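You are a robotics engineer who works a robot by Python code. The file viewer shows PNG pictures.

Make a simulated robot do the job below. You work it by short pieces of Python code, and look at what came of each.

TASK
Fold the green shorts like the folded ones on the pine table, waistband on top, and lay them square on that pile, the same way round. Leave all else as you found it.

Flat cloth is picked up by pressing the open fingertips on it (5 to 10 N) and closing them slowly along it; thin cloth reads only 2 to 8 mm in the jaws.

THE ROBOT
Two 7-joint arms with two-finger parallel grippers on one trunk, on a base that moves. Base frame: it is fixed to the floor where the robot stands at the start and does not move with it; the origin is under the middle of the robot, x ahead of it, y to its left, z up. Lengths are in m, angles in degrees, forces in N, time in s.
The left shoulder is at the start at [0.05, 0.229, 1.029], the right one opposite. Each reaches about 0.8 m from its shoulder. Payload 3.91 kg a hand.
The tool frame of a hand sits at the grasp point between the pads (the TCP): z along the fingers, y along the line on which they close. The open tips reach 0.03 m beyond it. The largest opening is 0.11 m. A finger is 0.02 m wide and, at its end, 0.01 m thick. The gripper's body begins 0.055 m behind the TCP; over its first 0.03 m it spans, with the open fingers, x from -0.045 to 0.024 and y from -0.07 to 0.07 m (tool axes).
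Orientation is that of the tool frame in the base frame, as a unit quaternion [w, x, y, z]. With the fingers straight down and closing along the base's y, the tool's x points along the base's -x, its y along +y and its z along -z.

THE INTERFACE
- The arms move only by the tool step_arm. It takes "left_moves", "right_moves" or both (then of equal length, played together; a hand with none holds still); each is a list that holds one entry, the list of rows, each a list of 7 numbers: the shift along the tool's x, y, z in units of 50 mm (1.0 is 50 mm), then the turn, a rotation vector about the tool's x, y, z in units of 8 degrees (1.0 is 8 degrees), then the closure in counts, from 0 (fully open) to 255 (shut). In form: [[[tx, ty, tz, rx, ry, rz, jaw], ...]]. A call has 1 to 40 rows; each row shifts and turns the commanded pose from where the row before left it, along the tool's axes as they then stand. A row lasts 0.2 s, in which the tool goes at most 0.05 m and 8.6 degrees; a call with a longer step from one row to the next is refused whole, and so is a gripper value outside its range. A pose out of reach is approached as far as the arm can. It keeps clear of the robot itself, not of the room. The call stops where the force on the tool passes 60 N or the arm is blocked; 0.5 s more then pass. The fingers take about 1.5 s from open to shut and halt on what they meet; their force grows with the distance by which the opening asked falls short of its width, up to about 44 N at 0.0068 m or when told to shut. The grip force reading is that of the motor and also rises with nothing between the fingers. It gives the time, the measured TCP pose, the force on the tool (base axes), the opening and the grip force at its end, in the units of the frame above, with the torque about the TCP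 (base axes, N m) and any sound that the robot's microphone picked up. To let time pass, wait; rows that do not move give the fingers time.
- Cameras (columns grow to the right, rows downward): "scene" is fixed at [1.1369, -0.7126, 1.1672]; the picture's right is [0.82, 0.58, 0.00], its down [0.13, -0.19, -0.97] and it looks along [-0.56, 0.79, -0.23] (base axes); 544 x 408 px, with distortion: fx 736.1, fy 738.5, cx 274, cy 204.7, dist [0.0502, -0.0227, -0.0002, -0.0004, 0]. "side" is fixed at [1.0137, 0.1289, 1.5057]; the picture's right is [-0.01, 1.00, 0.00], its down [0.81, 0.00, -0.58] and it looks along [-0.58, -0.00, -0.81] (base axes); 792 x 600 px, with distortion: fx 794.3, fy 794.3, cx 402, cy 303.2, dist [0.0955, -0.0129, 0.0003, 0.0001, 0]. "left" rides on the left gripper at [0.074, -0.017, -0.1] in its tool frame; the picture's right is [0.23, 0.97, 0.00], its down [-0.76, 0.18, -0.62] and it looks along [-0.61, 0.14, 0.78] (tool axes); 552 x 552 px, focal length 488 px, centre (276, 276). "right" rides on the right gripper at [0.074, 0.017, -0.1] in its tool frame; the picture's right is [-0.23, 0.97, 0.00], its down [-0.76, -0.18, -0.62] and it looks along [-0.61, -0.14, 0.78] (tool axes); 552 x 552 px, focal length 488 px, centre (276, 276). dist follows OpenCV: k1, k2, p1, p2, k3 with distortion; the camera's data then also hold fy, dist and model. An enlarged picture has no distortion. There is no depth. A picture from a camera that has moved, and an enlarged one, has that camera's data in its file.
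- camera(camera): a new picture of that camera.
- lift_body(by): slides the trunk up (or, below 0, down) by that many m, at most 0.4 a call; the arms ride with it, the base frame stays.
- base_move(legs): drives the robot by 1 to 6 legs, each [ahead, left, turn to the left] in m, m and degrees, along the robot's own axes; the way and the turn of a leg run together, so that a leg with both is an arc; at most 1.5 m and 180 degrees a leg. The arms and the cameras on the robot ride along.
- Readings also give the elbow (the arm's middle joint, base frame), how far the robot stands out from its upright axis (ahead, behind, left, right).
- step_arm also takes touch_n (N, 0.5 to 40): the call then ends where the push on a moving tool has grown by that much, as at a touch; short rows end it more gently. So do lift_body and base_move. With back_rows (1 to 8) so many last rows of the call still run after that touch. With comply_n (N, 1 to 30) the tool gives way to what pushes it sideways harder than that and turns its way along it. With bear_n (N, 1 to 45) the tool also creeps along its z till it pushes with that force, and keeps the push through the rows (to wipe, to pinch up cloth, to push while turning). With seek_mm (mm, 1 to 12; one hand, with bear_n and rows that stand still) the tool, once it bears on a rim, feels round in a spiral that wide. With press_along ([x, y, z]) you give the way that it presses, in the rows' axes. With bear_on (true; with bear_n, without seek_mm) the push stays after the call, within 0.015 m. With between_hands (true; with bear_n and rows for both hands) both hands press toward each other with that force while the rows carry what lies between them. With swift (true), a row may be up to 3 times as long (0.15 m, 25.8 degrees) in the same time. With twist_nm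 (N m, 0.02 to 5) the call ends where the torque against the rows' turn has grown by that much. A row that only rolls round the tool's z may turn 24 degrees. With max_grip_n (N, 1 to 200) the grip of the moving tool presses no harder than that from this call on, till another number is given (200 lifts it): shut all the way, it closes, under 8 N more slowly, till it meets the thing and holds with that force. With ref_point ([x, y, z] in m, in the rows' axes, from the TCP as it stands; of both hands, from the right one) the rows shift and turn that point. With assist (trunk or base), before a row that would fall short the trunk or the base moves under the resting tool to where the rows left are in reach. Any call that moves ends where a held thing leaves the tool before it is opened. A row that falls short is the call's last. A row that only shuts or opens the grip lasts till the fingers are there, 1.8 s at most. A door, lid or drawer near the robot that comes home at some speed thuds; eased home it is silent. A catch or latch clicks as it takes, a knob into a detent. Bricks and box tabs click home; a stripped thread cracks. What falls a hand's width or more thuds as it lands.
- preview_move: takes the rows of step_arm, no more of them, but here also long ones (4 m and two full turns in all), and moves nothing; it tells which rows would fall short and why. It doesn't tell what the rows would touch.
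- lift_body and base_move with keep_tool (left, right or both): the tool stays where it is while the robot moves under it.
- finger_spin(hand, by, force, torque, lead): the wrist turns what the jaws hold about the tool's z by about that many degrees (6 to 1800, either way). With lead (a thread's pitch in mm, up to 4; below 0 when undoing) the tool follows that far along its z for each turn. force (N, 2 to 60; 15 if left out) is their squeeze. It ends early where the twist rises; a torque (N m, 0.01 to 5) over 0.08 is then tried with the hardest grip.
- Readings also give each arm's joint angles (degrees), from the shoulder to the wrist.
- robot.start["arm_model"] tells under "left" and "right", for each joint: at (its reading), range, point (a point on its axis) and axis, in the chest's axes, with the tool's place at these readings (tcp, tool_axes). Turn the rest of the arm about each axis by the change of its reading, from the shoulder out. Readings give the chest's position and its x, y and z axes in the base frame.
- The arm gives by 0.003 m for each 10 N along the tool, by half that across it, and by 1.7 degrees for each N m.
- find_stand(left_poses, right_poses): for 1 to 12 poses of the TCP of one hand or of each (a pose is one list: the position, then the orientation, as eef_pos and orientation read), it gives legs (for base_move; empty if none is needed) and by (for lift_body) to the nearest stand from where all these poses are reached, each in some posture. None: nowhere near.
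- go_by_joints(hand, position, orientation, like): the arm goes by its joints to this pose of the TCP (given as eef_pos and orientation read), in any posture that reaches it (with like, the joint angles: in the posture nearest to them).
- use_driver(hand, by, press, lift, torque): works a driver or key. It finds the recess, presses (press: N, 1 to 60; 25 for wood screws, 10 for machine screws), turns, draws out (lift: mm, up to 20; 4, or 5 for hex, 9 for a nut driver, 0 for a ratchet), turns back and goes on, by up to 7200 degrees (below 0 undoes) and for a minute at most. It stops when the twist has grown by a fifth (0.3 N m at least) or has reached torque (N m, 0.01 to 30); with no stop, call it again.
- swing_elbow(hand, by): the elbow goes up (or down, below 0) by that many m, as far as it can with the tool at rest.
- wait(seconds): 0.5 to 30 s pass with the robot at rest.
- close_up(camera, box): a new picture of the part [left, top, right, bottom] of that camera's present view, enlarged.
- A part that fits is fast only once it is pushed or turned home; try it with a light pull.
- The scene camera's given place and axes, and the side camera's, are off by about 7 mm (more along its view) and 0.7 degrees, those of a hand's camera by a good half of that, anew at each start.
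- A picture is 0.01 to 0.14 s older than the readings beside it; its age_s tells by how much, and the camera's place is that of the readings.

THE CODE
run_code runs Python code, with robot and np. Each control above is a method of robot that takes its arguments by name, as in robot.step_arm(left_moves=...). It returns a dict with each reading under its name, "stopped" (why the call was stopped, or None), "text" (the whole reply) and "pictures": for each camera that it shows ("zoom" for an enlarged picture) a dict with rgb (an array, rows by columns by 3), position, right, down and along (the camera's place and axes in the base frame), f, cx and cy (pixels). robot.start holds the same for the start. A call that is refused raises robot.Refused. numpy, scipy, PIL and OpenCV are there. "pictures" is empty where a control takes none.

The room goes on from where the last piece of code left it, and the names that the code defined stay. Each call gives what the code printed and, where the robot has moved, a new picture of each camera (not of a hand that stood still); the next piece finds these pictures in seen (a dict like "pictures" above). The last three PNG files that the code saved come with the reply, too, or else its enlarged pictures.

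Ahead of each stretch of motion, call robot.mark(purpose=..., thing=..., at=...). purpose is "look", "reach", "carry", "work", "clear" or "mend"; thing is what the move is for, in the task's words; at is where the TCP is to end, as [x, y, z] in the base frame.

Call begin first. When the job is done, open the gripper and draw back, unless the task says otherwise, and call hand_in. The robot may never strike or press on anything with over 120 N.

Request:
begin()

```text
The code runs in /workdir/runs/start0.
time: 0.0
left_eef_pos: [0.4015, 0.3367, 1.0038]
left_orientation: [0.002, 0.0, 1.0, -0.003]
left_ft_force: [0.0, 0.0, 0.0]
left_ft_torque: [0.0, 0.0, 0.0]
left_opening: 0.11
left_gripper_force: 0.0
left_joint angles: [141.1, 63.9, -122.5, 105.1, 113.8, -98.5, 36.8]
left_elbow: [0.1532, 0.4999, 1.1398]
right_eef_pos: [0.4101, -0.077, 0.9959]
right_orientation: [0.001, 0.002, 1.0, -0.003]
right_ft_force: [0.0, 0.0, 0.0]
right_ft_torque: [0.0, 0.0, 0.0]
right_opening: 0.11
right_gripper_force: 0.1
right_joint angles: [114.7, 27.8, -91.3, 100.4, -66.8, 96.3, -106.3]
right_elbow: [0.308, -0.3559, 1.1469]
trunk travel left (down, up): [-0.249, 0.254]
robot x, y, heading: [0.0004, -0.0012, -0.1]
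stands out: [0.45, 0.3, 0.57, 0.41]
chest position: [-0.0, -0.0001, 1.0285]
chest axes: [[1.0, 0.0, 0.0], [0.0, 1.0, 0.0], [0.0, 0.0, 1.0]]
at 0 s; pictures: scene, right, left, side
```

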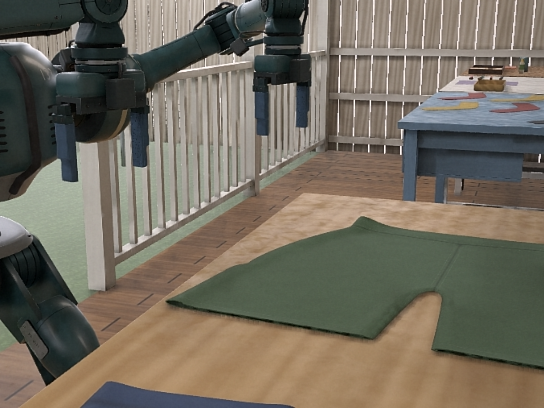

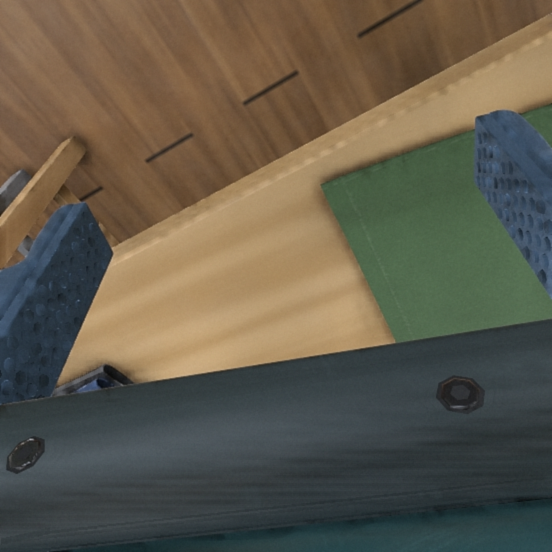

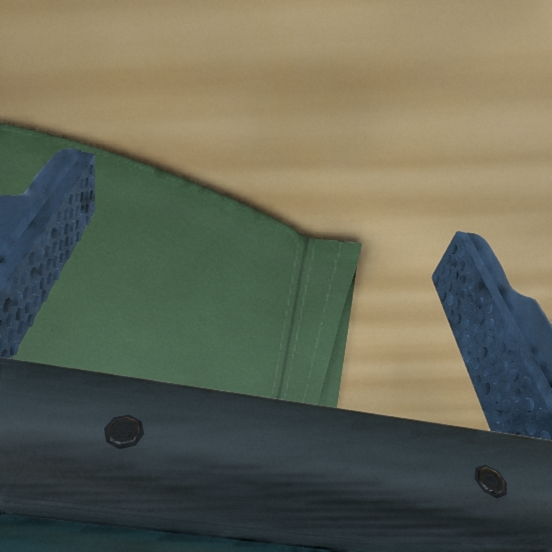

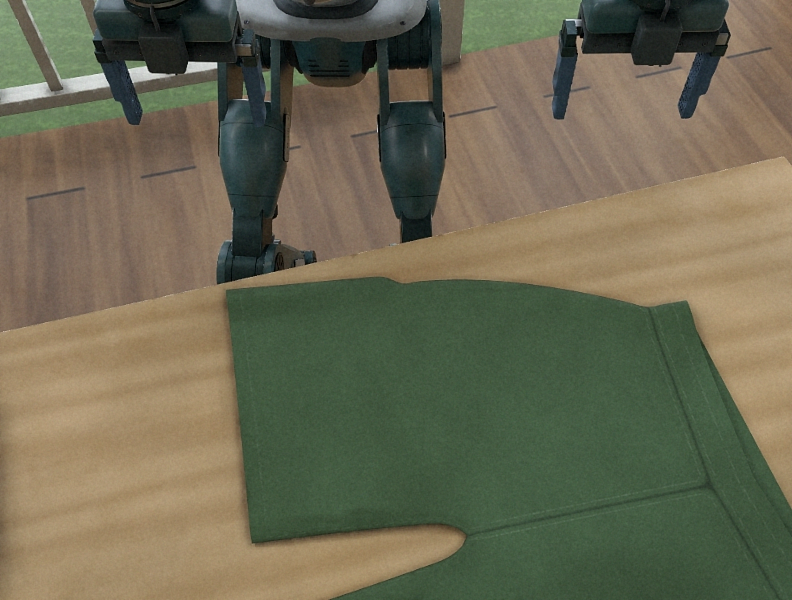

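```python
import numpy as np, cv2
from PIL import Image
print(robot.start.keys())
for k,v in robot.start['pictures'].items():
    print(k,{a:(b if a!='rgb' else b.shape) for a,b in v.items()})
print(robot.start['arm_model'])
r=robot.close_up(camera='scene',box=[0,300,300,408])
print(r['text'])
Image.fromarray(r['pictures']['zoom']['rgb']).save('a.png')
r=robot.close_up(camera='scene',box=[150,180,544,408])
Image.fromarray(r['pictures']['zoom']['rgb']).save('b.png')
r=robot.close_up(camera='right',box=[0,300,200,450])
Image.fromarray(r['pictures']['zoom']['rgb']).save('c.png')
```

```text
dict_keys(['stopped', 'text', 'time', 'left_eef_pos', 'left_orientation', 'left_ft_force', 'left_ft_torque', 'left_opening', 'left_gripper_force', 'left_joint angles', 'left_elbow', 'right_eef_pos', 'right_orientation', 'right_ft_force', 'right_ft_torque', 'right_opening', 'right_gripper_force', 'right_joint angles', 'right_elbow', 'trunk travel left (down, up)', 'robot x, y, heading', 'stands out', 'chest position', 'chest axes', 'pictures', 'arm_model'])
scene {'position': array([ 1.1369, -0.7126,  1.1672]), 'right': array([0.8162, 0.5778, 0.    ]), 'down': array([ 0.1337, -0.1889, -0.9728]), 'along': array([-0.5621,  0.794 , -0.2315]), 'f': 736.1, 'cx': 274.0, 'cy': 204.7, 'fy': 738.5, 'dist': array([ 0.0502, -0.0227, -0.0002, -0.0004,  0.    ]), 'model': 'radial', 'age_s': 0.033, 'rgb': (408, 544, 3)}
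right {'position': array([ 0.3362, -0.0589,  1.0962]), 'right': array([ 0.2317,  0.9728, -0.0068]), 'down': array([ 0.7596, -0.1765,  0.6261]), 'along': array([ 0.6078, -0.1501, -0.7798]), 'f': 487.7, 'cx': 276.0, 'cy': 276.0, 'age_s': 0.029, 'rgb': (552, 552, 3)}
left {'position': array([0.3273, 0.32  , 1.1046]), 'right': array([-0.2267,  0.9739, -0.0095]), 'down': array([0.7592, 0.1829, 0.6246]), 'along': array([ 0.6101,  0.1344, -0.7809]), 'f': 487.7, 'cx': 276.0, 'cy': 276.0, 'age_s': 0.037, 'rgb': (552, 552, 3)}
side {'position': array([1.0137, 0.1289, 1.5057]), 'right': array([-0.005,  1.   ,  0.   ]), 'down': array([ 0.8136,  0.0041, -0.5814]), 'along': array([-0.5814, -0.0029, -0.8136]), 'f': 794.3, 'cx': 402.0, 'cy': 303.2, 'fy': 794.3, 'dist': array([ 0.0955, -0.0129,  0.0003,  0.0001,  0.    ]), 'model': 'radial', 'age_s': 0.047, 'rgb': (600, 792, 3)}
{'left': {'at': [141.11, 63.94, -122.51, 105.07, 113.8, -98.48, 36.83], 'range': [[-66.0, 170.0], [-23.0, 147.0], [-147.0, 147.0], [2.0, 144.0], [-164.0, 164.0], [-115.0, 115.0], [-172.0, 172.0]], 'point': [[0.05, 0.1646, 0.0], [0.05, 0.229, 0.0], [0.0757, 0.3125, 0.0318], [0.1534, 0.5001, 0.1111], [0.2393, 0.4587, 0.1338], [0.4008, 0.3381, 0.1654], [0.401, 0.3377, 0.1104]], 'axis': [[0.0, -1.0, 0.0], [-0.7784, 0.0, 0.6278], [-0.2758, -0.8983, -0.342], [0.3533, 0.2361, -0.9052], [-0.7915, 0.5913, -0.1547], [-0.5989, -0.8008, 0.0031], [-0.004, 0.0069, 1.0]], 'slides': [False, False, False, False, False, False, False], 'tcp': [0.4016, 0.3368, -0.0246], 'tool_axes': [[-1.0, -0.0007, -0.004], [-0.0006, 1.0, -0.0069], [0.004, -0.0069, -1.0]]}, 'right': {'at': [114.69, 27.83, -91.34, 100.36, -66.82, 96.26, -106.32], 'range': [[-66.0, 170.0], [-23.0, 147.0], [-147.0, 147.0], [2.0, 144.0], [-164.0, 164.0], [-115.0, 115.0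], [-172.0, 172.0]], 'point': [[0.05, -0.1646, 0.0], [0.05, -0.229, 0.0], [0.1247, -0.2724, 0.0344], [0.3078, -0.356, 0.118], [0.3522, -0.2705, 0.1359], [0.4098, -0.076, 0.1572], [0.4099, -0.0762, 0.1022]], 'axis': [[0.0, -1.0, 0.0], [0.4177, 0.0, -0.9086], [0.8035, -0.4668, 0.3694], [-0.4077, 0.0206, 0.9129], [0.2823, 0.9536, 0.1045], [-0.9588, 0.2842, -0.0034], [0.002, -0.0053, -1.0]], 'slides': [False, False, False, False, False, False, False], 'tcp': [0.4102, -0.077, -0.0328], 'tool_axes': [[-1.0, 0.0033, -0.002], [0.0033, 1.0, -0.0053], [0.002, -0.0053, -1.0]]}}
1.83 times; it has an f, cx and cy of its own
at 0 s; pictures: a.png, b.png, c.png
```

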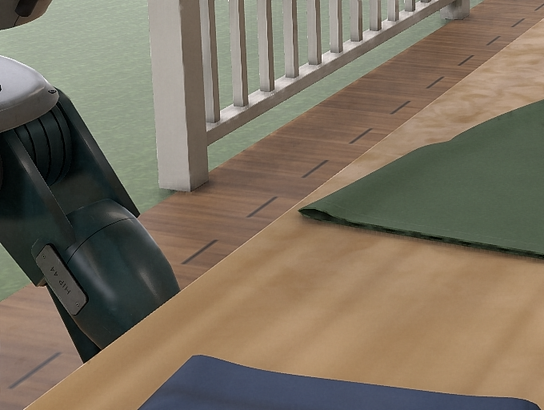

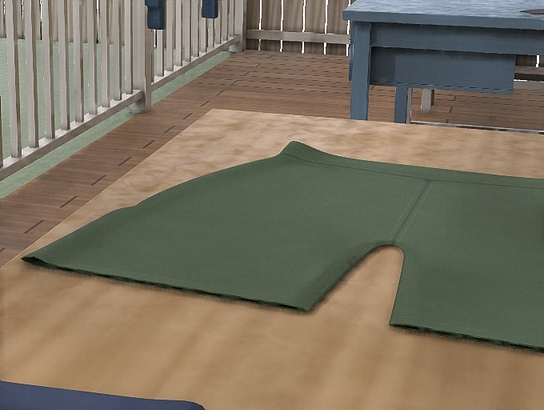

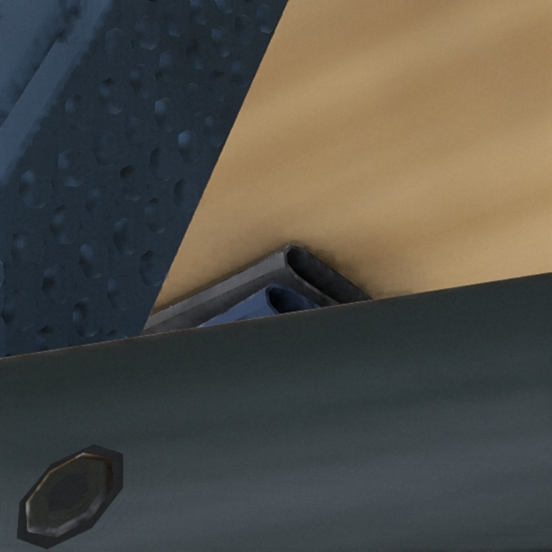

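```python
from scipy.spatial.transform import Rotation as Rot
def ray(p,u,v):
    fx=p['f'];fy=p.get('fy',fx)
    if 'dist' in p and p['dist'] is not None:
        K=np.array([[fx,0,p['cx']],[0,fy,p['cy']],[0,0,1]])
        x,y=cv2.undistortPoints(np.array([[[u,v]]],float),K,np.array(p['dist'],float))[0,0]
    else: x,y=(u-p['cx'])/fx,(v-p['cy'])/fy
    d=x*np.array(p['right'])+y*np.array(p['down'])+np.array(p['along'])
    return np.array(p['position']),d/np.linalg.norm(d)
def onz(p,u,v,z):
    o,d=ray(p,u,v);return o+d*(z-o[2])/d[2]
def tri(*obs):
    A=np.zeros((3,3));b=np.zeros(3);R=[]
    for p,u,v in obs:
        o,d=ray(p,u,v);M=np.eye(3)-np.outer(d,d);A+=M;b+=M@o;R.append((o,M))
    X=np.linalg.solve(A,b);return X,[round(float(np.linalg.norm(M@(X-o))),4) for o,M in R]
def proj(p,X):
    X=np.atleast_2d(X)-np.array(p['position'])
    c=np.stack([X@p['right'],X@p['down'],X@p['along']],1)
    x=c[:,0]/c[:,2];y=c[:,1]/c[:,2]
    if 'dist' in p and p['dist'] is not None:
        k1,k2,p1,p2,k3=p['dist'];r2=x*x+y*y;s=1+k1*r2+k2*r2**2+k3*r2**3
        x,y=x*s+2*p1*x*y+p2*(r2+2*x*x),y*s+p1*(r2+2*y*y)+2*p2*x*y
    return np.stack([x*p['f']+p['cx'],y*p.get('fy',p['f'])+p['cy']],1),c[:,2]
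def ortho(p,z,x0,x1,y0,y1,s=1000,grid=0.05):
    # top view: up = +x, left = +y
    H=int((x1-x0)*s);W=int((y1-y0)*s)
    xs=x1-(np.arange(H)+.5)/s;ys=y1-(np.arange(W)+.5)/s
    XX,YY=np.meshgrid(xs,ys,indexing='ij')
    uv,dep=proj(p,np.stack([XX.ravel(),YY.ravel(),np.full(XX.size,z)],1))
    uv[dep<=0.01]=-100
    im=cv2.remap(np.ascontiguousarray(p['rgb']),uv[:,0].reshape(H,W).astype('f4'),uv[:,1].reshape(H,W).astype('f4'),cv2.INTER_LINEAR)
    if grid:
        ov=im.copy()
        for gx in np.arange(np.ceil(x0/grid)*grid,x1,grid):
            r=int((x1-gx)*s);cv2.line(ov,(0,r),(W,r),(255,255,255),1)
        for gy in np.arange(np.ceil(y0/grid)*grid,y1,grid):
            c=int((y1-gy)*s);cv2.line(ov,(c,0),(c,H),(255,255,255),1)
        im=cv2.addWeighted(im,.8,ov,.2,0)
        for gx in np.arange(np.ceil(x0/grid)*grid,x1,grid):
            cv2.putText(im,'%.2f'%gx,(2,int((x1-gx)*s)-2),0,.38,(255,255,0),1)
        for gy in np.arange(np.ceil(y0/grid)*grid,y1,grid):
            cv2.putText(im,'%.2f'%gy,(int((y1-gy)*s)+2,12),0,.38,(255,255,0),1)
    return im
P0=robot.start['pictures']
S,C,L,R_=P0['side'],P0['scene'],P0['left'],P0['right']
print('hem near outer',tri((S,227,290),(C,166,301),(R_,321,184)))
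print('waist near',tri((S,688,301),(C,362,216),(L,361,242)))
print('hem near inner',tri((S,252,543),(C,374,338)))
print('crotch',tri((S,467,537),(C,437,292)))
print('waist mid',tri((S,710,485),(C,460,244)))
```

```text
hem near outer (array([ 0.49711569, -0.06189906,  0.81633087]), [0.006, 0.01, 0.0101])
waist near (array([0.5163636 , 0.42623547, 0.8270522 ]), [0.0066, 0.0145, 0.014])
hem near inner (array([ 0.77733804, -0.00238289,  0.82210367]), [0.0024, 0.0024])
crotch (array([0.77305981, 0.18387401, 0.82190046]), [0.0011, 0.0011])
waist mid (array([0.72224827, 0.40045807, 0.82743004]), [0.0036, 0.0036])
at 0 s; pictures: none, as the robot has not moved
```

```python
Image.fromarray(ortho(S,0.82,0.35,1.2,-0.6,0.65,800)).save('a.png')
Image.fromarray(ortho(C,0.82,0.35,1.2,-0.6,0.65,800)).save('b.png')
Image.fromarray(ortho(R_,0.82,0.35,1.2,-0.6,0.65,800)).save('c.png')
```

```text
at 0 s; pictures: a.png, b.png, c.png
```

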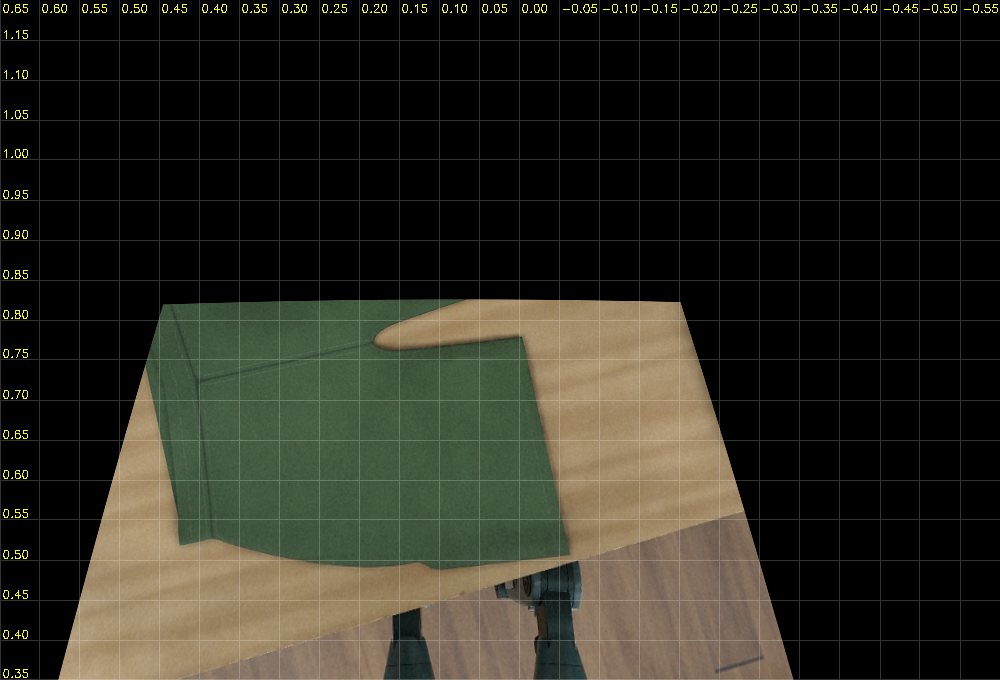

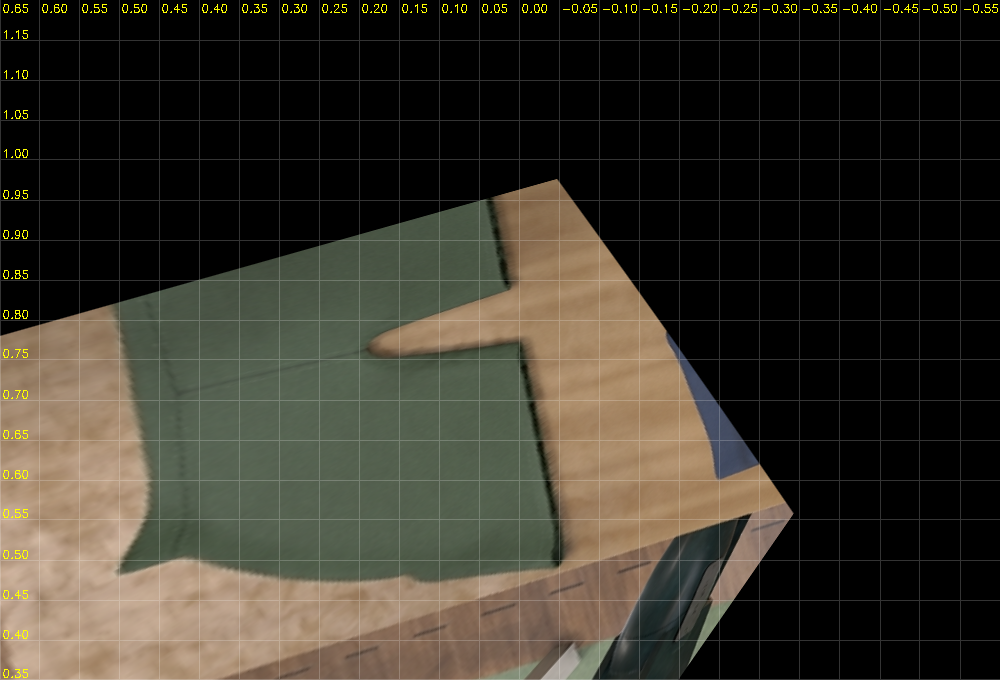

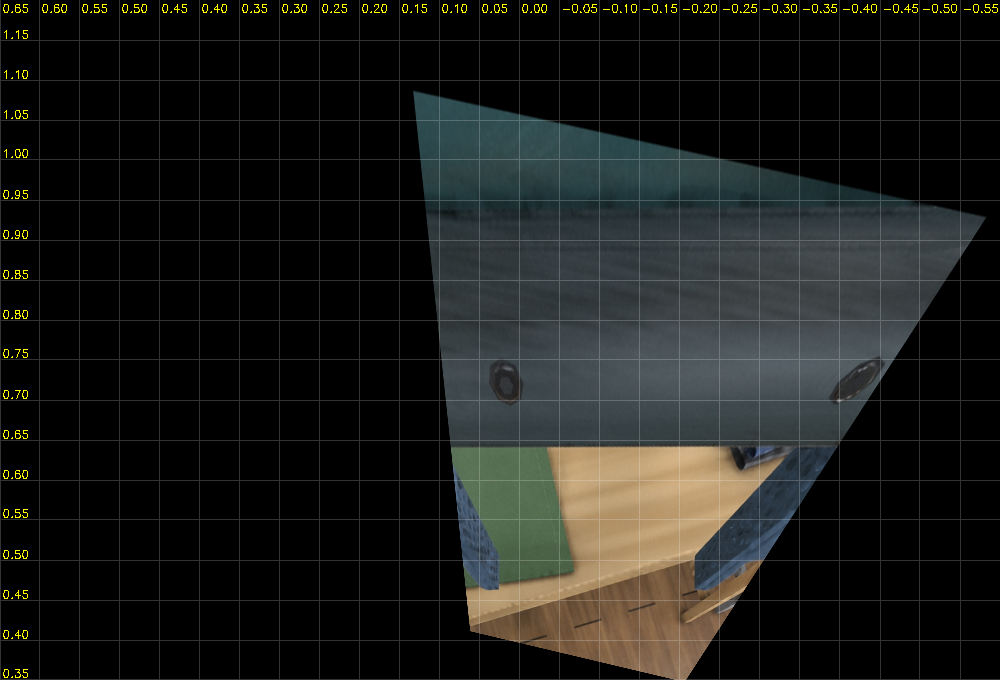

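```python
ST=dict(robot.start)
def upd(r):
    for k,v in r.items():
        if k not in('pictures',): ST[k]=v
    return r
def q2R(q): return Rot.from_quat([q[1],q[2],q[3],q[0]])
def R2q(R):
    x,y,z,w=R.as_quat();return [w,x,y,z]
DOWN=q2R([0,0,1,0])
def ori(yaw=0,tilt=0,roll=0):
    # yaw about base z; tilt>0: fingers point forward (along the yawed x); roll>0: fingers point to the left
    return Rot.from_euler('z',yaw,degrees=True)*Rot.from_euler('y',-tilt,degrees=True)*Rot.from_euler('x',roll,degrees=True)*DOWN
def pose(h): return np.array(ST[h+'_eef_pos'],float),q2R(ST[h+'_orientation'])
JAW={'left':0,'right':0}
def to_rows(p,R,seq):
    rows=[]
    for (p2,R2,j) in seq:
        t=R.inv().apply(np.array(p2)-p)/0.05; r=(R.inv()*R2).as_rotvec(degrees=True)/8
        rows.append([*map(float,t),*map(float,r),float(j)]);p,R=np.array(p2),R2
    return rows
def ease(s): return s*s*(3-2*s)*0.6+s*0.4
def line(p,R,p2,R2,n,j0,j1,e=True):
    out=[];rv=(R.inv()*R2).as_rotvec()
    for i in range(1,n+1):
        s=ease(i/n) if e else i/n
        out.append((p+(np.array(p2)-p)*s,R*Rot.from_rotvec(rv*s),j0+(j1-j0)*i/n))
    return out
def nrows(p,R,p2,R2,v=0.035,w=6):
    return int(max(1,np.ceil(1.3*np.linalg.norm(np.array(p2)-p)/v),np.ceil(1.3*np.degrees((R.inv()*R2).magnitude())/w)))
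def show(r):
    print('t',r.get('time'),'stopped',r.get('stopped'))
    for h in('left','right'):
        if h+'_eef_pos' in r: print(h,r[h+'_eef_pos'],r[h+'_orientation'],'F',r[h+'_ft_force'],'open',r[h+'_opening'],'grip',r[h+'_gripper_force'],'J',r[h+'_joint angles'])
    print('base',r.get('robot x, y, heading'),'chest',r.get('chest position'),'out',r.get('stands out'))
    t=r['text'];keys=[k for k in r.keys()]
    print('\n'.join(l for l in t.split('\n') if l.split(':')[0] not in keys))
def plan(goals,v=0.035,w=6):
    n=max(nrows(*pose(h),g[0],g[1],v,w) for h,g in goals.items())
    kw={}
    for h,g in goals.items():
        j=g[2] if len(g)>2 else JAW[h]
        kw[h+'_moves']=[to_rows(*pose(h),line(*pose(h),g[0],g[1],n,JAW[h],j))]
    return kw
def run(kw,**opt):
    r=upd(robot.step_arm(**kw,**opt))
    for h in('left','right'):
        if h+'_moves' in kw: JAW[h]=kw[h+'_moves'][0][-1][6]
    show(r);return r
kw=plan({'left':([0.52,0.24,1.15],ori(0,18)),'right':([0.50,-0.27,1.15],ori(14,10))})
print(robot.preview_move(**kw)['text'])
```

```text
every row is in reach
at 0 s; pictures: scene, side
```

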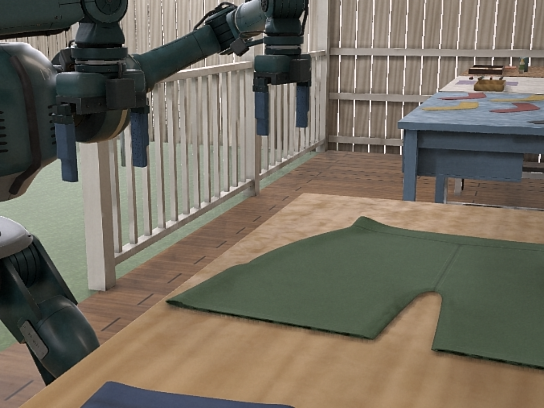

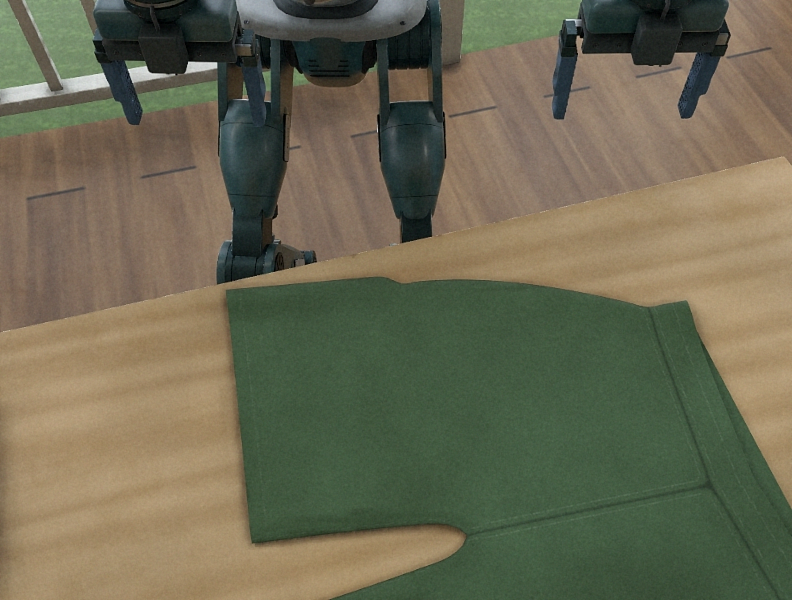

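```python
robot.mark(purpose='look',thing='the pile of folded shorts and the green shorts',at=[0.50,-0.27,1.15])
r=run(kw)
```

```text
t 2.5 stopped None
left [0.5205, 0.2403, 1.1501] [0.154, -0.002, 0.988, -0.001] F [0.3, 0.2, -0.2] open 0.11 grip 0.1 J [139.2, 35.5, -112.4, 73.8, 115.1, -94.3, 34.5]
right [0.4998, -0.2704, 1.1496] [0.085, -0.121, 0.989, 0.012] F [0.2, -0.2, 0.3] open 0.11 grip 0.2 J [126.3, 40.0, -89.8, 70.3, -73.5, 111.5, -159.6]
base [0.0004, -0.0012, -0.1] chest [0.0001, -0.0001, 1.029] out [0.55, 0.3, 0.46, 0.47]
at 2 s; pictures: scene, right, left, side
```

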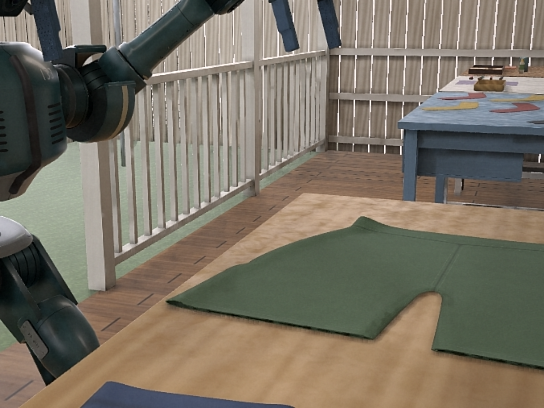

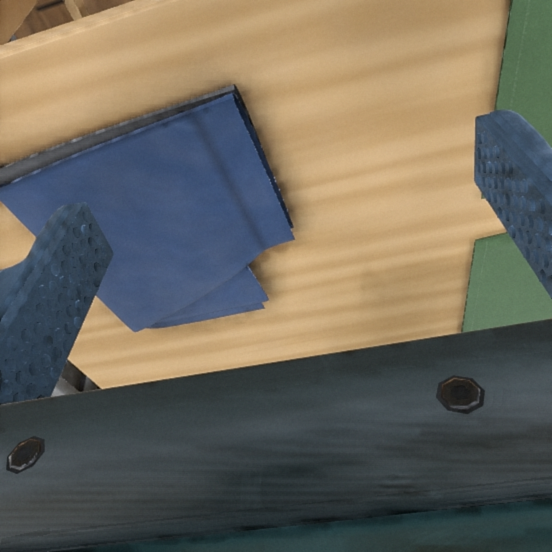

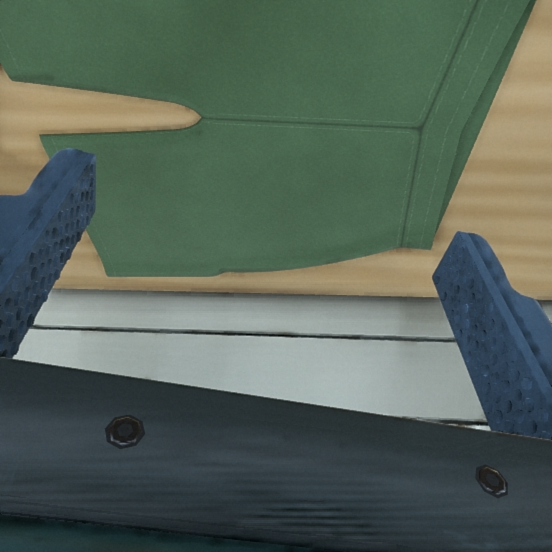

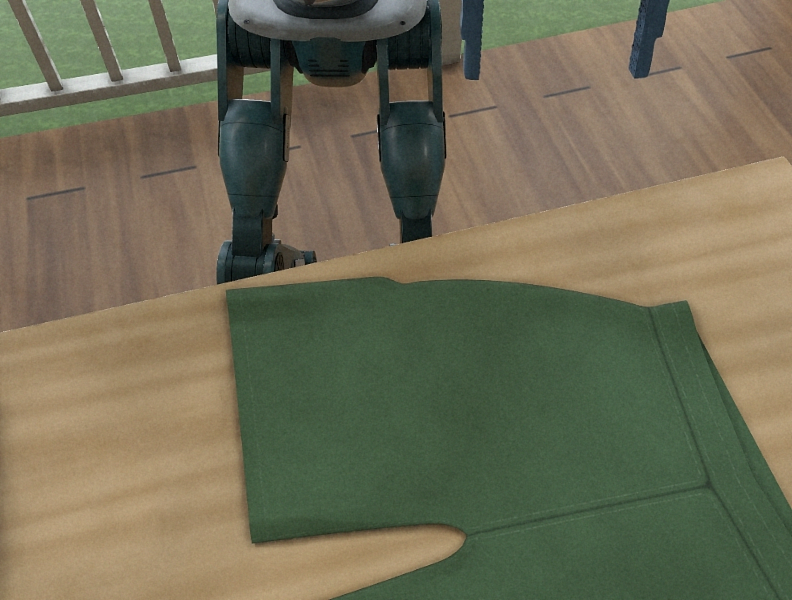

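```python
P1=dict(seen)
Z1=robot.close_up(camera='right',box=[0,50,320,370])['pictures']['zoom']
Image.fromarray(Z1['rgb']).save('a.png')
Image.fromarray(ortho(P1['right'],0.85,0.5,1.1,-0.65,0.05,1300)).save('b.png')
Image.fromarray(ortho(P1['left'],0.82,0.45,1.3,-0.2,0.75,1000)).save('c.png')
```

```text
at 2 s; pictures: a.png, b.png, c.png
```

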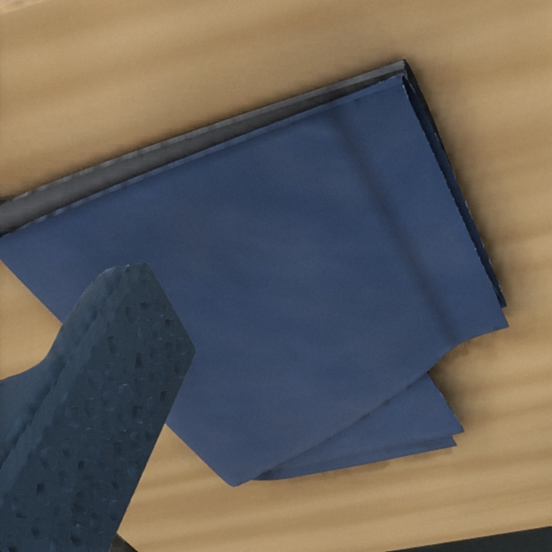

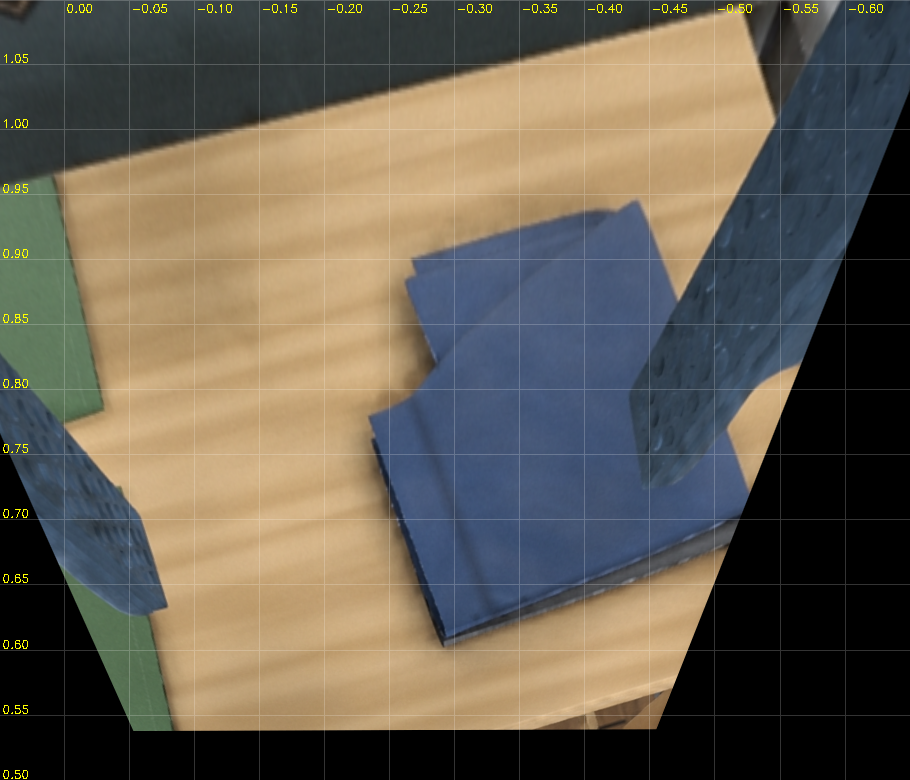

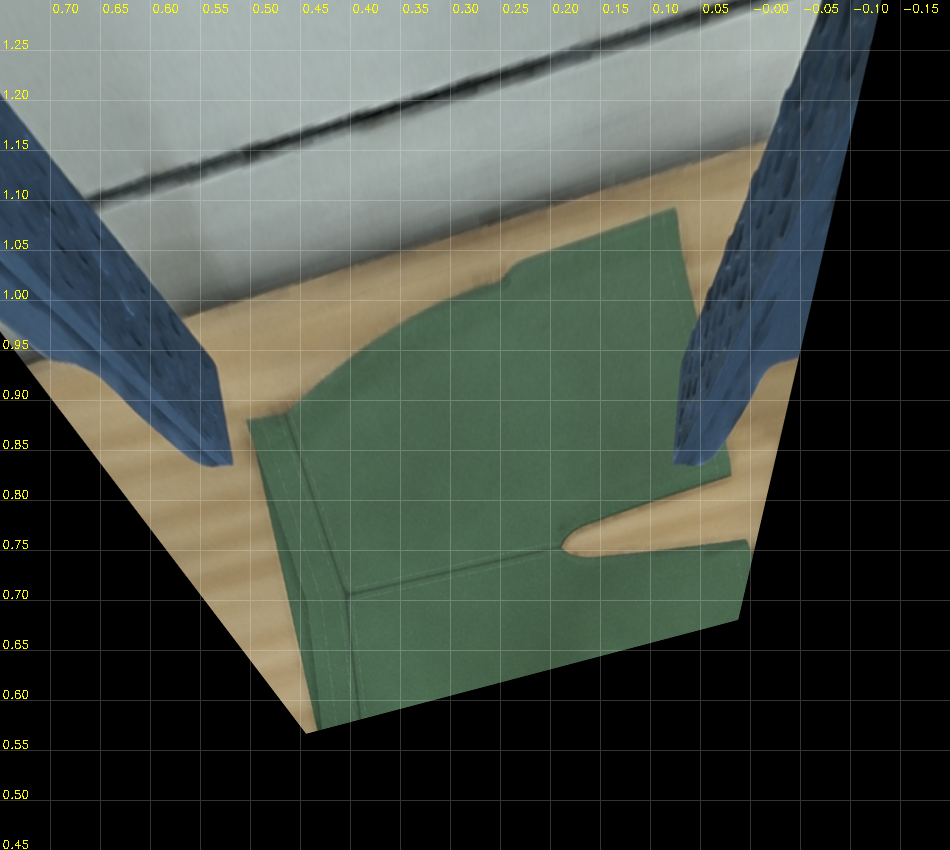

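```python
Za=robot.close_up(camera='scene',box=[300,195,420,285])['pictures']['zoom'];Image.fromarray(Za['rgb']).save('a.png')
Zb=robot.close_up(camera='scene',box=[155,255,275,345])['pictures']['zoom'];Image.fromarray(Zb['rgb']).save('b.png')
Zc=robot.close_up(camera='right',box=[170,70,320,220])['pictures']['zoom'];Image.fromarray(Zc['rgb']).save('c.png')
```

```text
at 2 s; pictures: a.png, b.png, c.png
```

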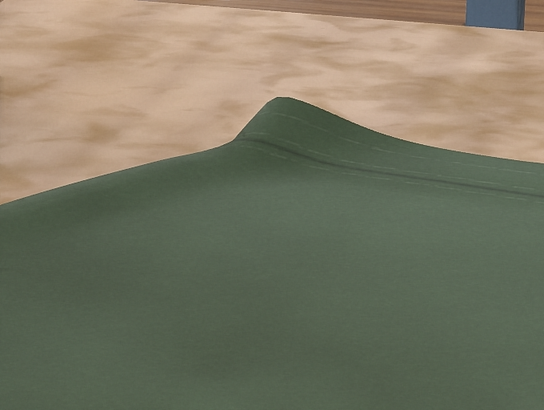

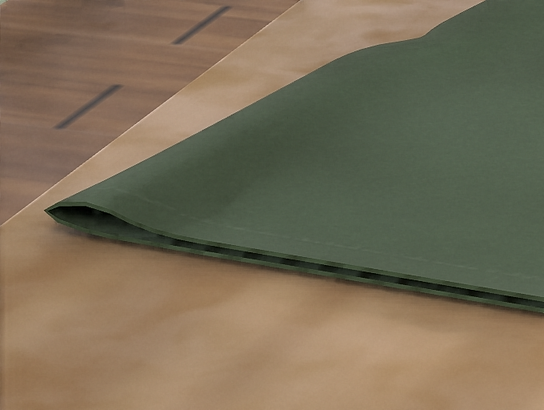

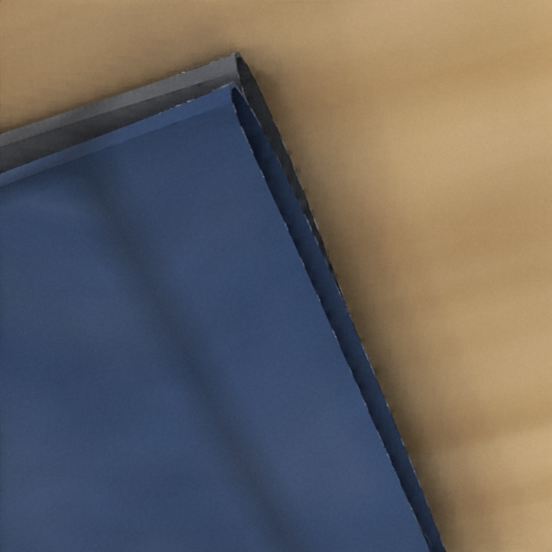

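```python
def crops(items,half=16,sc=7,cols=5,name='a.png'):
    tiles=[]
    for lab,p,u,v in items:
        M=np.array([[sc,0,(half-u)*sc],[0,sc,(half-v)*sc]],float)
        t=cv2.warpAffine(np.ascontiguousarray(p['rgb']),M,(2*half*sc,2*half*sc),flags=cv2.INTER_CUBIC)
        c=half*sc
        for k in range(-15,16,5):
            cv2.circle(t,(c+k*sc,c),1,(255,0,0),-1);cv2.circle(t,(c,c+k*sc),1,(255,0,0),-1)
        cv2.putText(t,'%s %g,%g'%(lab,u,v),(2,12),0,.42,(255,255,0),1)
        tiles.append(t)
    while len(tiles)%cols: tiles.append(np.zeros_like(tiles[0]))
    Image.fromarray(np.vstack([np.hstack(tiles[i:i+cols]) for i in range(0,len(tiles),cols)])).save(name)
L1,R1,S1,C1=P1['left'],P1['right'],P1['side'],P1['scene']
crops([('S hno',S,227,290),('C hno',C,166,301),('R0 hno',R_,321,184),('S wn',S,688,301),('L0 wn',L,361,242),
('S hni',S,252,543),('C hni',C,374,338),('L1 hni',L1,12,80),('S cr',S,467,537),('L1 cr',L1,202,118),
('S wm',S,710,485),('C wm',C,460,244),('L1 wm',L1,420,128),('C hfi',C,432,349),('L1 hfi',L1,40,135),
('R1 hfi',R1,475,239),('S band',S,650,307),('L0 band',L,307,236),('C band',C,352,226),('C cr',C,437,292)],name='a.png')
crops([('R0 grey',R_,105,364),('R0 blue',R_,98,379),('R1 grey',R1,234,85),('R1 blue',R1,233,93),('C blue',C,107,382),
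('C blue2',C,290,405),('R1 wc',R1,294,239),('R1 fc',R1,136,332),('R1 hem',R1,269,299),('R1 nc',R1,5,186),
('L1 hfo',L1,107,276),('L1 wf',L1,431,249),('S tc',S,784,157),('C tc',C,302,193),('L1 notch',L1,222,273)],name='b.png')
crops([('S rf',S,135,122),('S rf',S,259,122),('S lf',S,560,116),('S lf',S,687,116),('S1 lf',S1,471,78),('S1 lf',S1,638,76),
('C',C,70,180),('C',C,140,165),('C',C,263,134),('C',C,302,126),('C1',C1,292,50),('C1',C1,335,46),('C1',C1,52,57)],name='c.png')
```

```text
at 2 s; pictures: a.png, b.png, c.png
```

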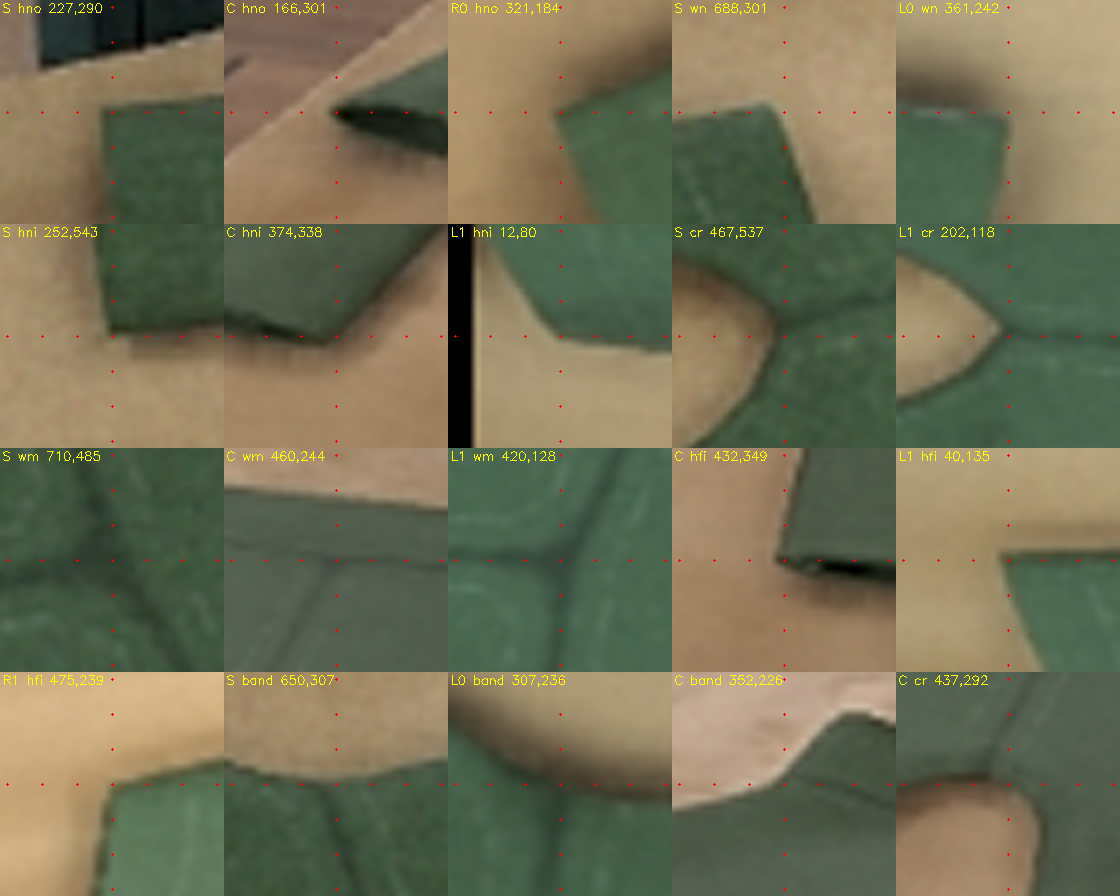

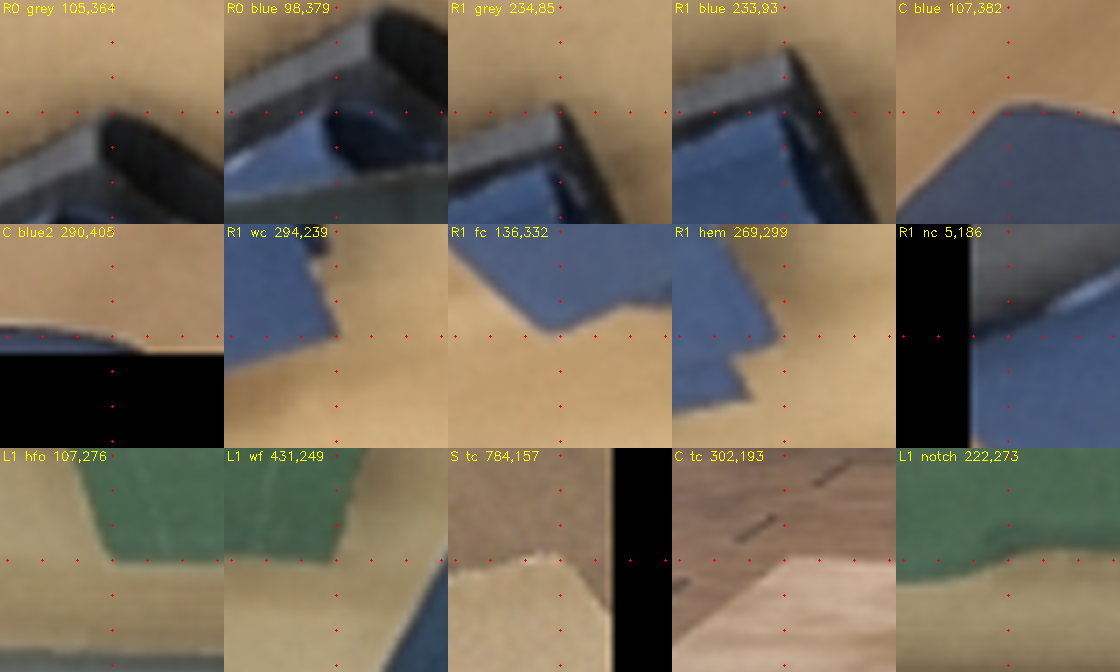

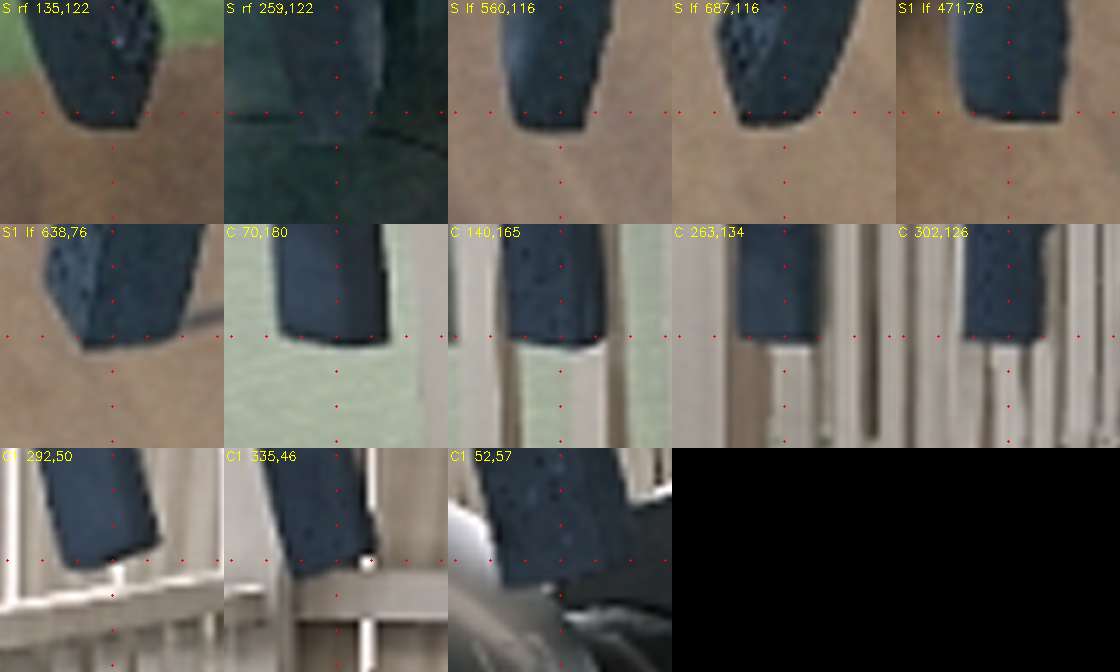

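```python
from scipy.optimize import least_squares
def corr(p,c):
    q=dict(p);B=np.stack([p['right'],p['down'],p['along']],1)
    B2=B@Rot.from_rotvec(c[3:]).as_matrix()
    q['position']=np.array(p['position'])+B@c[:3];q['right'],q['down'],q['along']=B2.T
    return q
cams=['side','scene','left','right']
V={'S':('side',S),'C':('scene',C),'L0':('left',L),'R0':('right',R_),'L1':('left',L1),'R1':('right',R1)}
OBS={'hno':[('S',225.7,289.4),('C',165.2,301),('R0',320.3,184.2)],
'wn':[('S',686,300),('L0',361,242.7),('C',362,215.8)],
'hni':[('S',251.7,542.7),('C',372.3,339),('L1',12,80.3)],
'cr':[('S',466.2,536),('L1',201.2,117),('C',434.3,290.8)],
'wm':[('S',708.7,486),('C',459.3,244),('L1',420.3,127)],
'hfi':[('C',431,348.7),('L1',39,134),('R1',474.8,239.3)],
'band':[('S',648.6,306.6),('L0',307,236.5),('C',351.5,225.5)],
'tc':[('S',783,156),('C',302,192.7)],
'grey':[('R0',104,364),('R1',233.5,84)],
'blue':[('R0',96.5,379),('R1',232,92.5)]}
def tip(p,q,s,x=0): return np.array(p)+q2R(q).apply([x,s*0.06,0.03])
s0=robot.start
FIX=[('S',tip(s0['right_eef_pos'],s0['right_orientation'],-1,-.009),133.5,124.3),('S',tip(s0['right_eef_pos'],s0['right_orientation'],1,-.009),258,126),
('S',tip(s0['left_eef_pos'],s0['left_orientation'],-1,-.009),559,118.7),('S',tip(s0['left_eef_pos'],s0['left_orientation'],1,-.009),685.5,117.7),
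('S',tip(ST['left_eef_pos'],ST['left_orientation'],-1,-.009),471.7,79.3),('S',tip(ST['left_eef_pos'],ST['left_orientation'],1,-.009),640.5,77),
('C',tip(s0['right_eef_pos'],s0['right_orientation'],-1),69.7,180),('C',tip(s0['right_eef_pos'],s0['right_orientation'],1),139.5,165.7),
('C',tip(s0['left_eef_pos'],s0['left_orientation'],-1),262.3,134.6),('C',tip(s0['left_eef_pos'],s0['left_orientation'],1),301.3,126.6),
('C',tip(ST['left_eef_pos'],ST['left_orientation'],-1),292,49),('C',tip(ST['left_eef_pos'],ST['left_orientation'],1),334.7,46)]
names=list(OBS)
X0=np.concatenate([tri(*[(V[v][1],u,w) for v,u,w in OBS[n]])[0] for n in names])
def res(x):
    cc={c:x[6*i:6*i+6] for i,c in enumerate(cams)};X=x[24:].reshape(-1,3);r=[]
    for c in cams:
        k=1 if c in('side','scene') else .7
        r+=list(cc[c][:3]/(k*np.array([.004,.004,.007])))+list(cc[c][3:]/(k*np.radians(.5)))
    W={v:corr(p,cc[c]) for v,(c,p) in V.items()}
    for n,Xi in zip(names,X):
        for v,u,w in OBS[n]: r+=list((proj(W[v],Xi)[0][0]-[u,w])/(1.0 if v in 'SC' else 1.8))
    for v,Xi,u,w in FIX: r+=list((proj(W[v],Xi)[0][0]-[u,w])/3)
    return np.array(r)
sol=least_squares(res,np.concatenate([np.zeros(24),X0]),x_scale=0.01)
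CC={c:sol.x[6*i:6*i+6] for i,c in enumerate(cams)}
for c in cams: print(c,np.round(CC[c][:3]*1000,1),np.round(np.degrees(CC[c][3:]),2))
PT=dict(zip(names,sol.x[24:].reshape(-1,3)))
for n in names: print(n,np.round(PT[n],4))
print(np.round(sol.fun[24:],1))
```

```text
side [ 3.6 -1.8  2.6] [-0.15 -0.28 -0.27]
scene [  1.9   2.8 -10.7] [-0.94 -0.44 -0.13]
left [ 1.9  1.3 -4.1] [ 0.21 -0.07  0.01]
right [0.6 0.9 1.4] [-0.24  0.3   0.4 ]
hno [ 0.4974 -0.0664  0.8048]
wn [0.512  0.4265 0.8126]
hni [ 0.7724 -0.0049  0.8015]
cr [0.765  0.1863 0.8006]
wm [0.7129 0.4103 0.801 ]
hfi [0.8392 0.0086 0.8024]
band [0.5173 0.3874 0.8071]
tc [0.276  0.5929 0.792 ]
grey [ 0.6303 -0.2888  0.8029]
blue [ 0.6292 -0.29    0.8208]
[ 0.2  0.3 -0.2 -0.2 -0.1 -0.   0.2  0.4  0.5  1.4 -2.5  0.8 -0.5 -0.4
  0.6 -0.   0.6 -0.3  0.3  0.1 -0.6 -0.5  0.1 -0.2  0.2 -0.8  1.6  0.2
 -0.8 -0.9  0.   0.3 -0.4 -0.   0.7  0.2 -0.6  0.6  0.7  0.  -0.3 -0.8
 -0.1 -0.2  0.3  0.2 -0.4 -0.4  0.3  0.5 -0.4 -0.4  0.3  0.4 -0.3  0.4
 -0.4  0.8 -0.3 -0.4 -0.6 -0.   1.4 -0.6  0.7  0.  -0.   0.5  0.1  0.4
 -0.2 -0.4 -0.1 -0.3  0.3 -0.3  0.3 -0.1]
at 2 s; pictures: none, as the robot has not moved
```

```python
def cam(name,p=None): return corr(p if p is not None else seen[name],CC[name])
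W={v:corr(p,CC[c]) for v,(c,p) in V.items()}
ZT=0.794
e1=onz(W['S'],0,331,ZT);e2=onz(W['S'],783,156,ZT)
U=(e2-e1);U[2]=0;U/=np.linalg.norm(U);N=np.array([U[1],-U[0],0]);TH=np.degrees(np.arctan2(N[1],N[0]))
O=N*(N@e1)
print('table angle',TH,'edge n',N@e1)
def T(X): X=np.array(X);return np.array([(X-O)@N,(X-O)@U,X[2]])
def B(n,u,z): return O+n*N+u*U+np.array([0,0,z])
for n in names: print(n,np.round(T(PT[n]),3))
for lab,v,u,w,z in [('hfo','L1',107,276.3,.803),('wf','L1',430.5,249.5,.806),('bandf','L1',402,247,.803),('notchf','L1',222,272,.802),('notchn','S',402,283,.802),('wall','L1',200,292,ZT),('wall','L1',420,296,ZT),
 ('p wc','R1',294.5,239,.83),('p fc','R1',135,332,.825),('p hem','R1',268.5,299.5,.815),('p hem2','R1',264.5,308,.81),('p nc','R1',0,187,.825),('p fold','R1',0,201,.825),('p fold','R1',35,238,.825),('p fold','R1',97,295,.825),('p blue','R1',232,96,.828),('p blueC','C',107,381,.83),('p wcC','C',290,405,.83),('tend','R1',100,387,ZT),('tend','R1',70,360,ZT),('tedge','R1',0,44,ZT),('tedge','R1',130,0,ZT),('tedge','R0',115,245,ZT),('tedge','R0',550,10,ZT)]:
    print(lab,np.round(T(onz(W[v],u,w,z)),3))
def orthoT(p,z,n0,n1,u0,u1,s=1000):
    q=dict(p);M=np.stack([N,U,[0,0,1]])
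    q['position']=T(p['position'])
    for k in('right','down','along'): q[k]=M@np.array(p[k])
    return ortho(q,z,n0,n1,u0,u1,s)
a=orthoT(W['S'],.802,-.05,.72,-.35,.35,1200);b=orthoT(W['L1'],.802,-.05,.72,-.35,.35,1200)
m=(a.max(2)<70)[...,None]
Image.fromarray(np.where(m,b,a)).save('a.png')
Image.fromarray(orthoT(W['R1'],.826,-.02,.5,-.85,-.35,1600)).save('b.png')
print('robot',T([0,0,0]))
```

```text
table angle 16.785273151417904 edge n 0.43736349294519067
hno [ 0.02  -0.207  0.805]
wn [0.176 0.26  0.813]
hni [ 0.301 -0.228  0.801]
cr [ 0.349 -0.043  0.801]
wm [0.364 0.187 0.801]
hfi [ 0.369 -0.234  0.802]
band [0.17  0.222 0.807]
tc [-0.002  0.488  0.792]
grey [ 0.083 -0.459  0.803]
blue [ 0.081 -0.459  0.821]
hfo [ 0.653 -0.258  0.803]
wf [0.566 0.235 0.806]
bandf [0.566 0.197 0.803]
notchf [ 0.636 -0.066  0.802]
notchn [ 0.062 -0.02   0.802]
wall [ 0.707 -0.117  0.794]
wall [0.703 0.245 0.794]
p wc [ 0.267 -0.45   0.83 ]
p fc [ 0.377 -0.712  0.825]
p hem [ 0.382 -0.514  0.815]
p hem2 [ 0.404 -0.527  0.81 ]
p nc [ 0.104 -0.718  0.825]
p fold [ 0.119 -0.73   0.825]
p fold [ 0.176 -0.729  0.825]
p fold [ 0.287 -0.718  0.825]
p blue [ 0.08  -0.459  0.828]
p blueC [ 0.091 -0.465  0.83 ]
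p wcC [ 0.27  -0.451  0.83 ]
tend [ 0.544 -0.874  0.794]
tend [ 0.45  -0.872  0.794]
tedge [-0.008 -0.641  0.794]
tedge [-0.007 -0.517  0.794]
tedge [-0.007 -0.366  0.794]
tedge [-0.006 -0.051  0.794]
robot [-4.37363493e-01  8.44022350e-18  0.00000000e+00]
at 2 s; pictures: a.png, b.png
```

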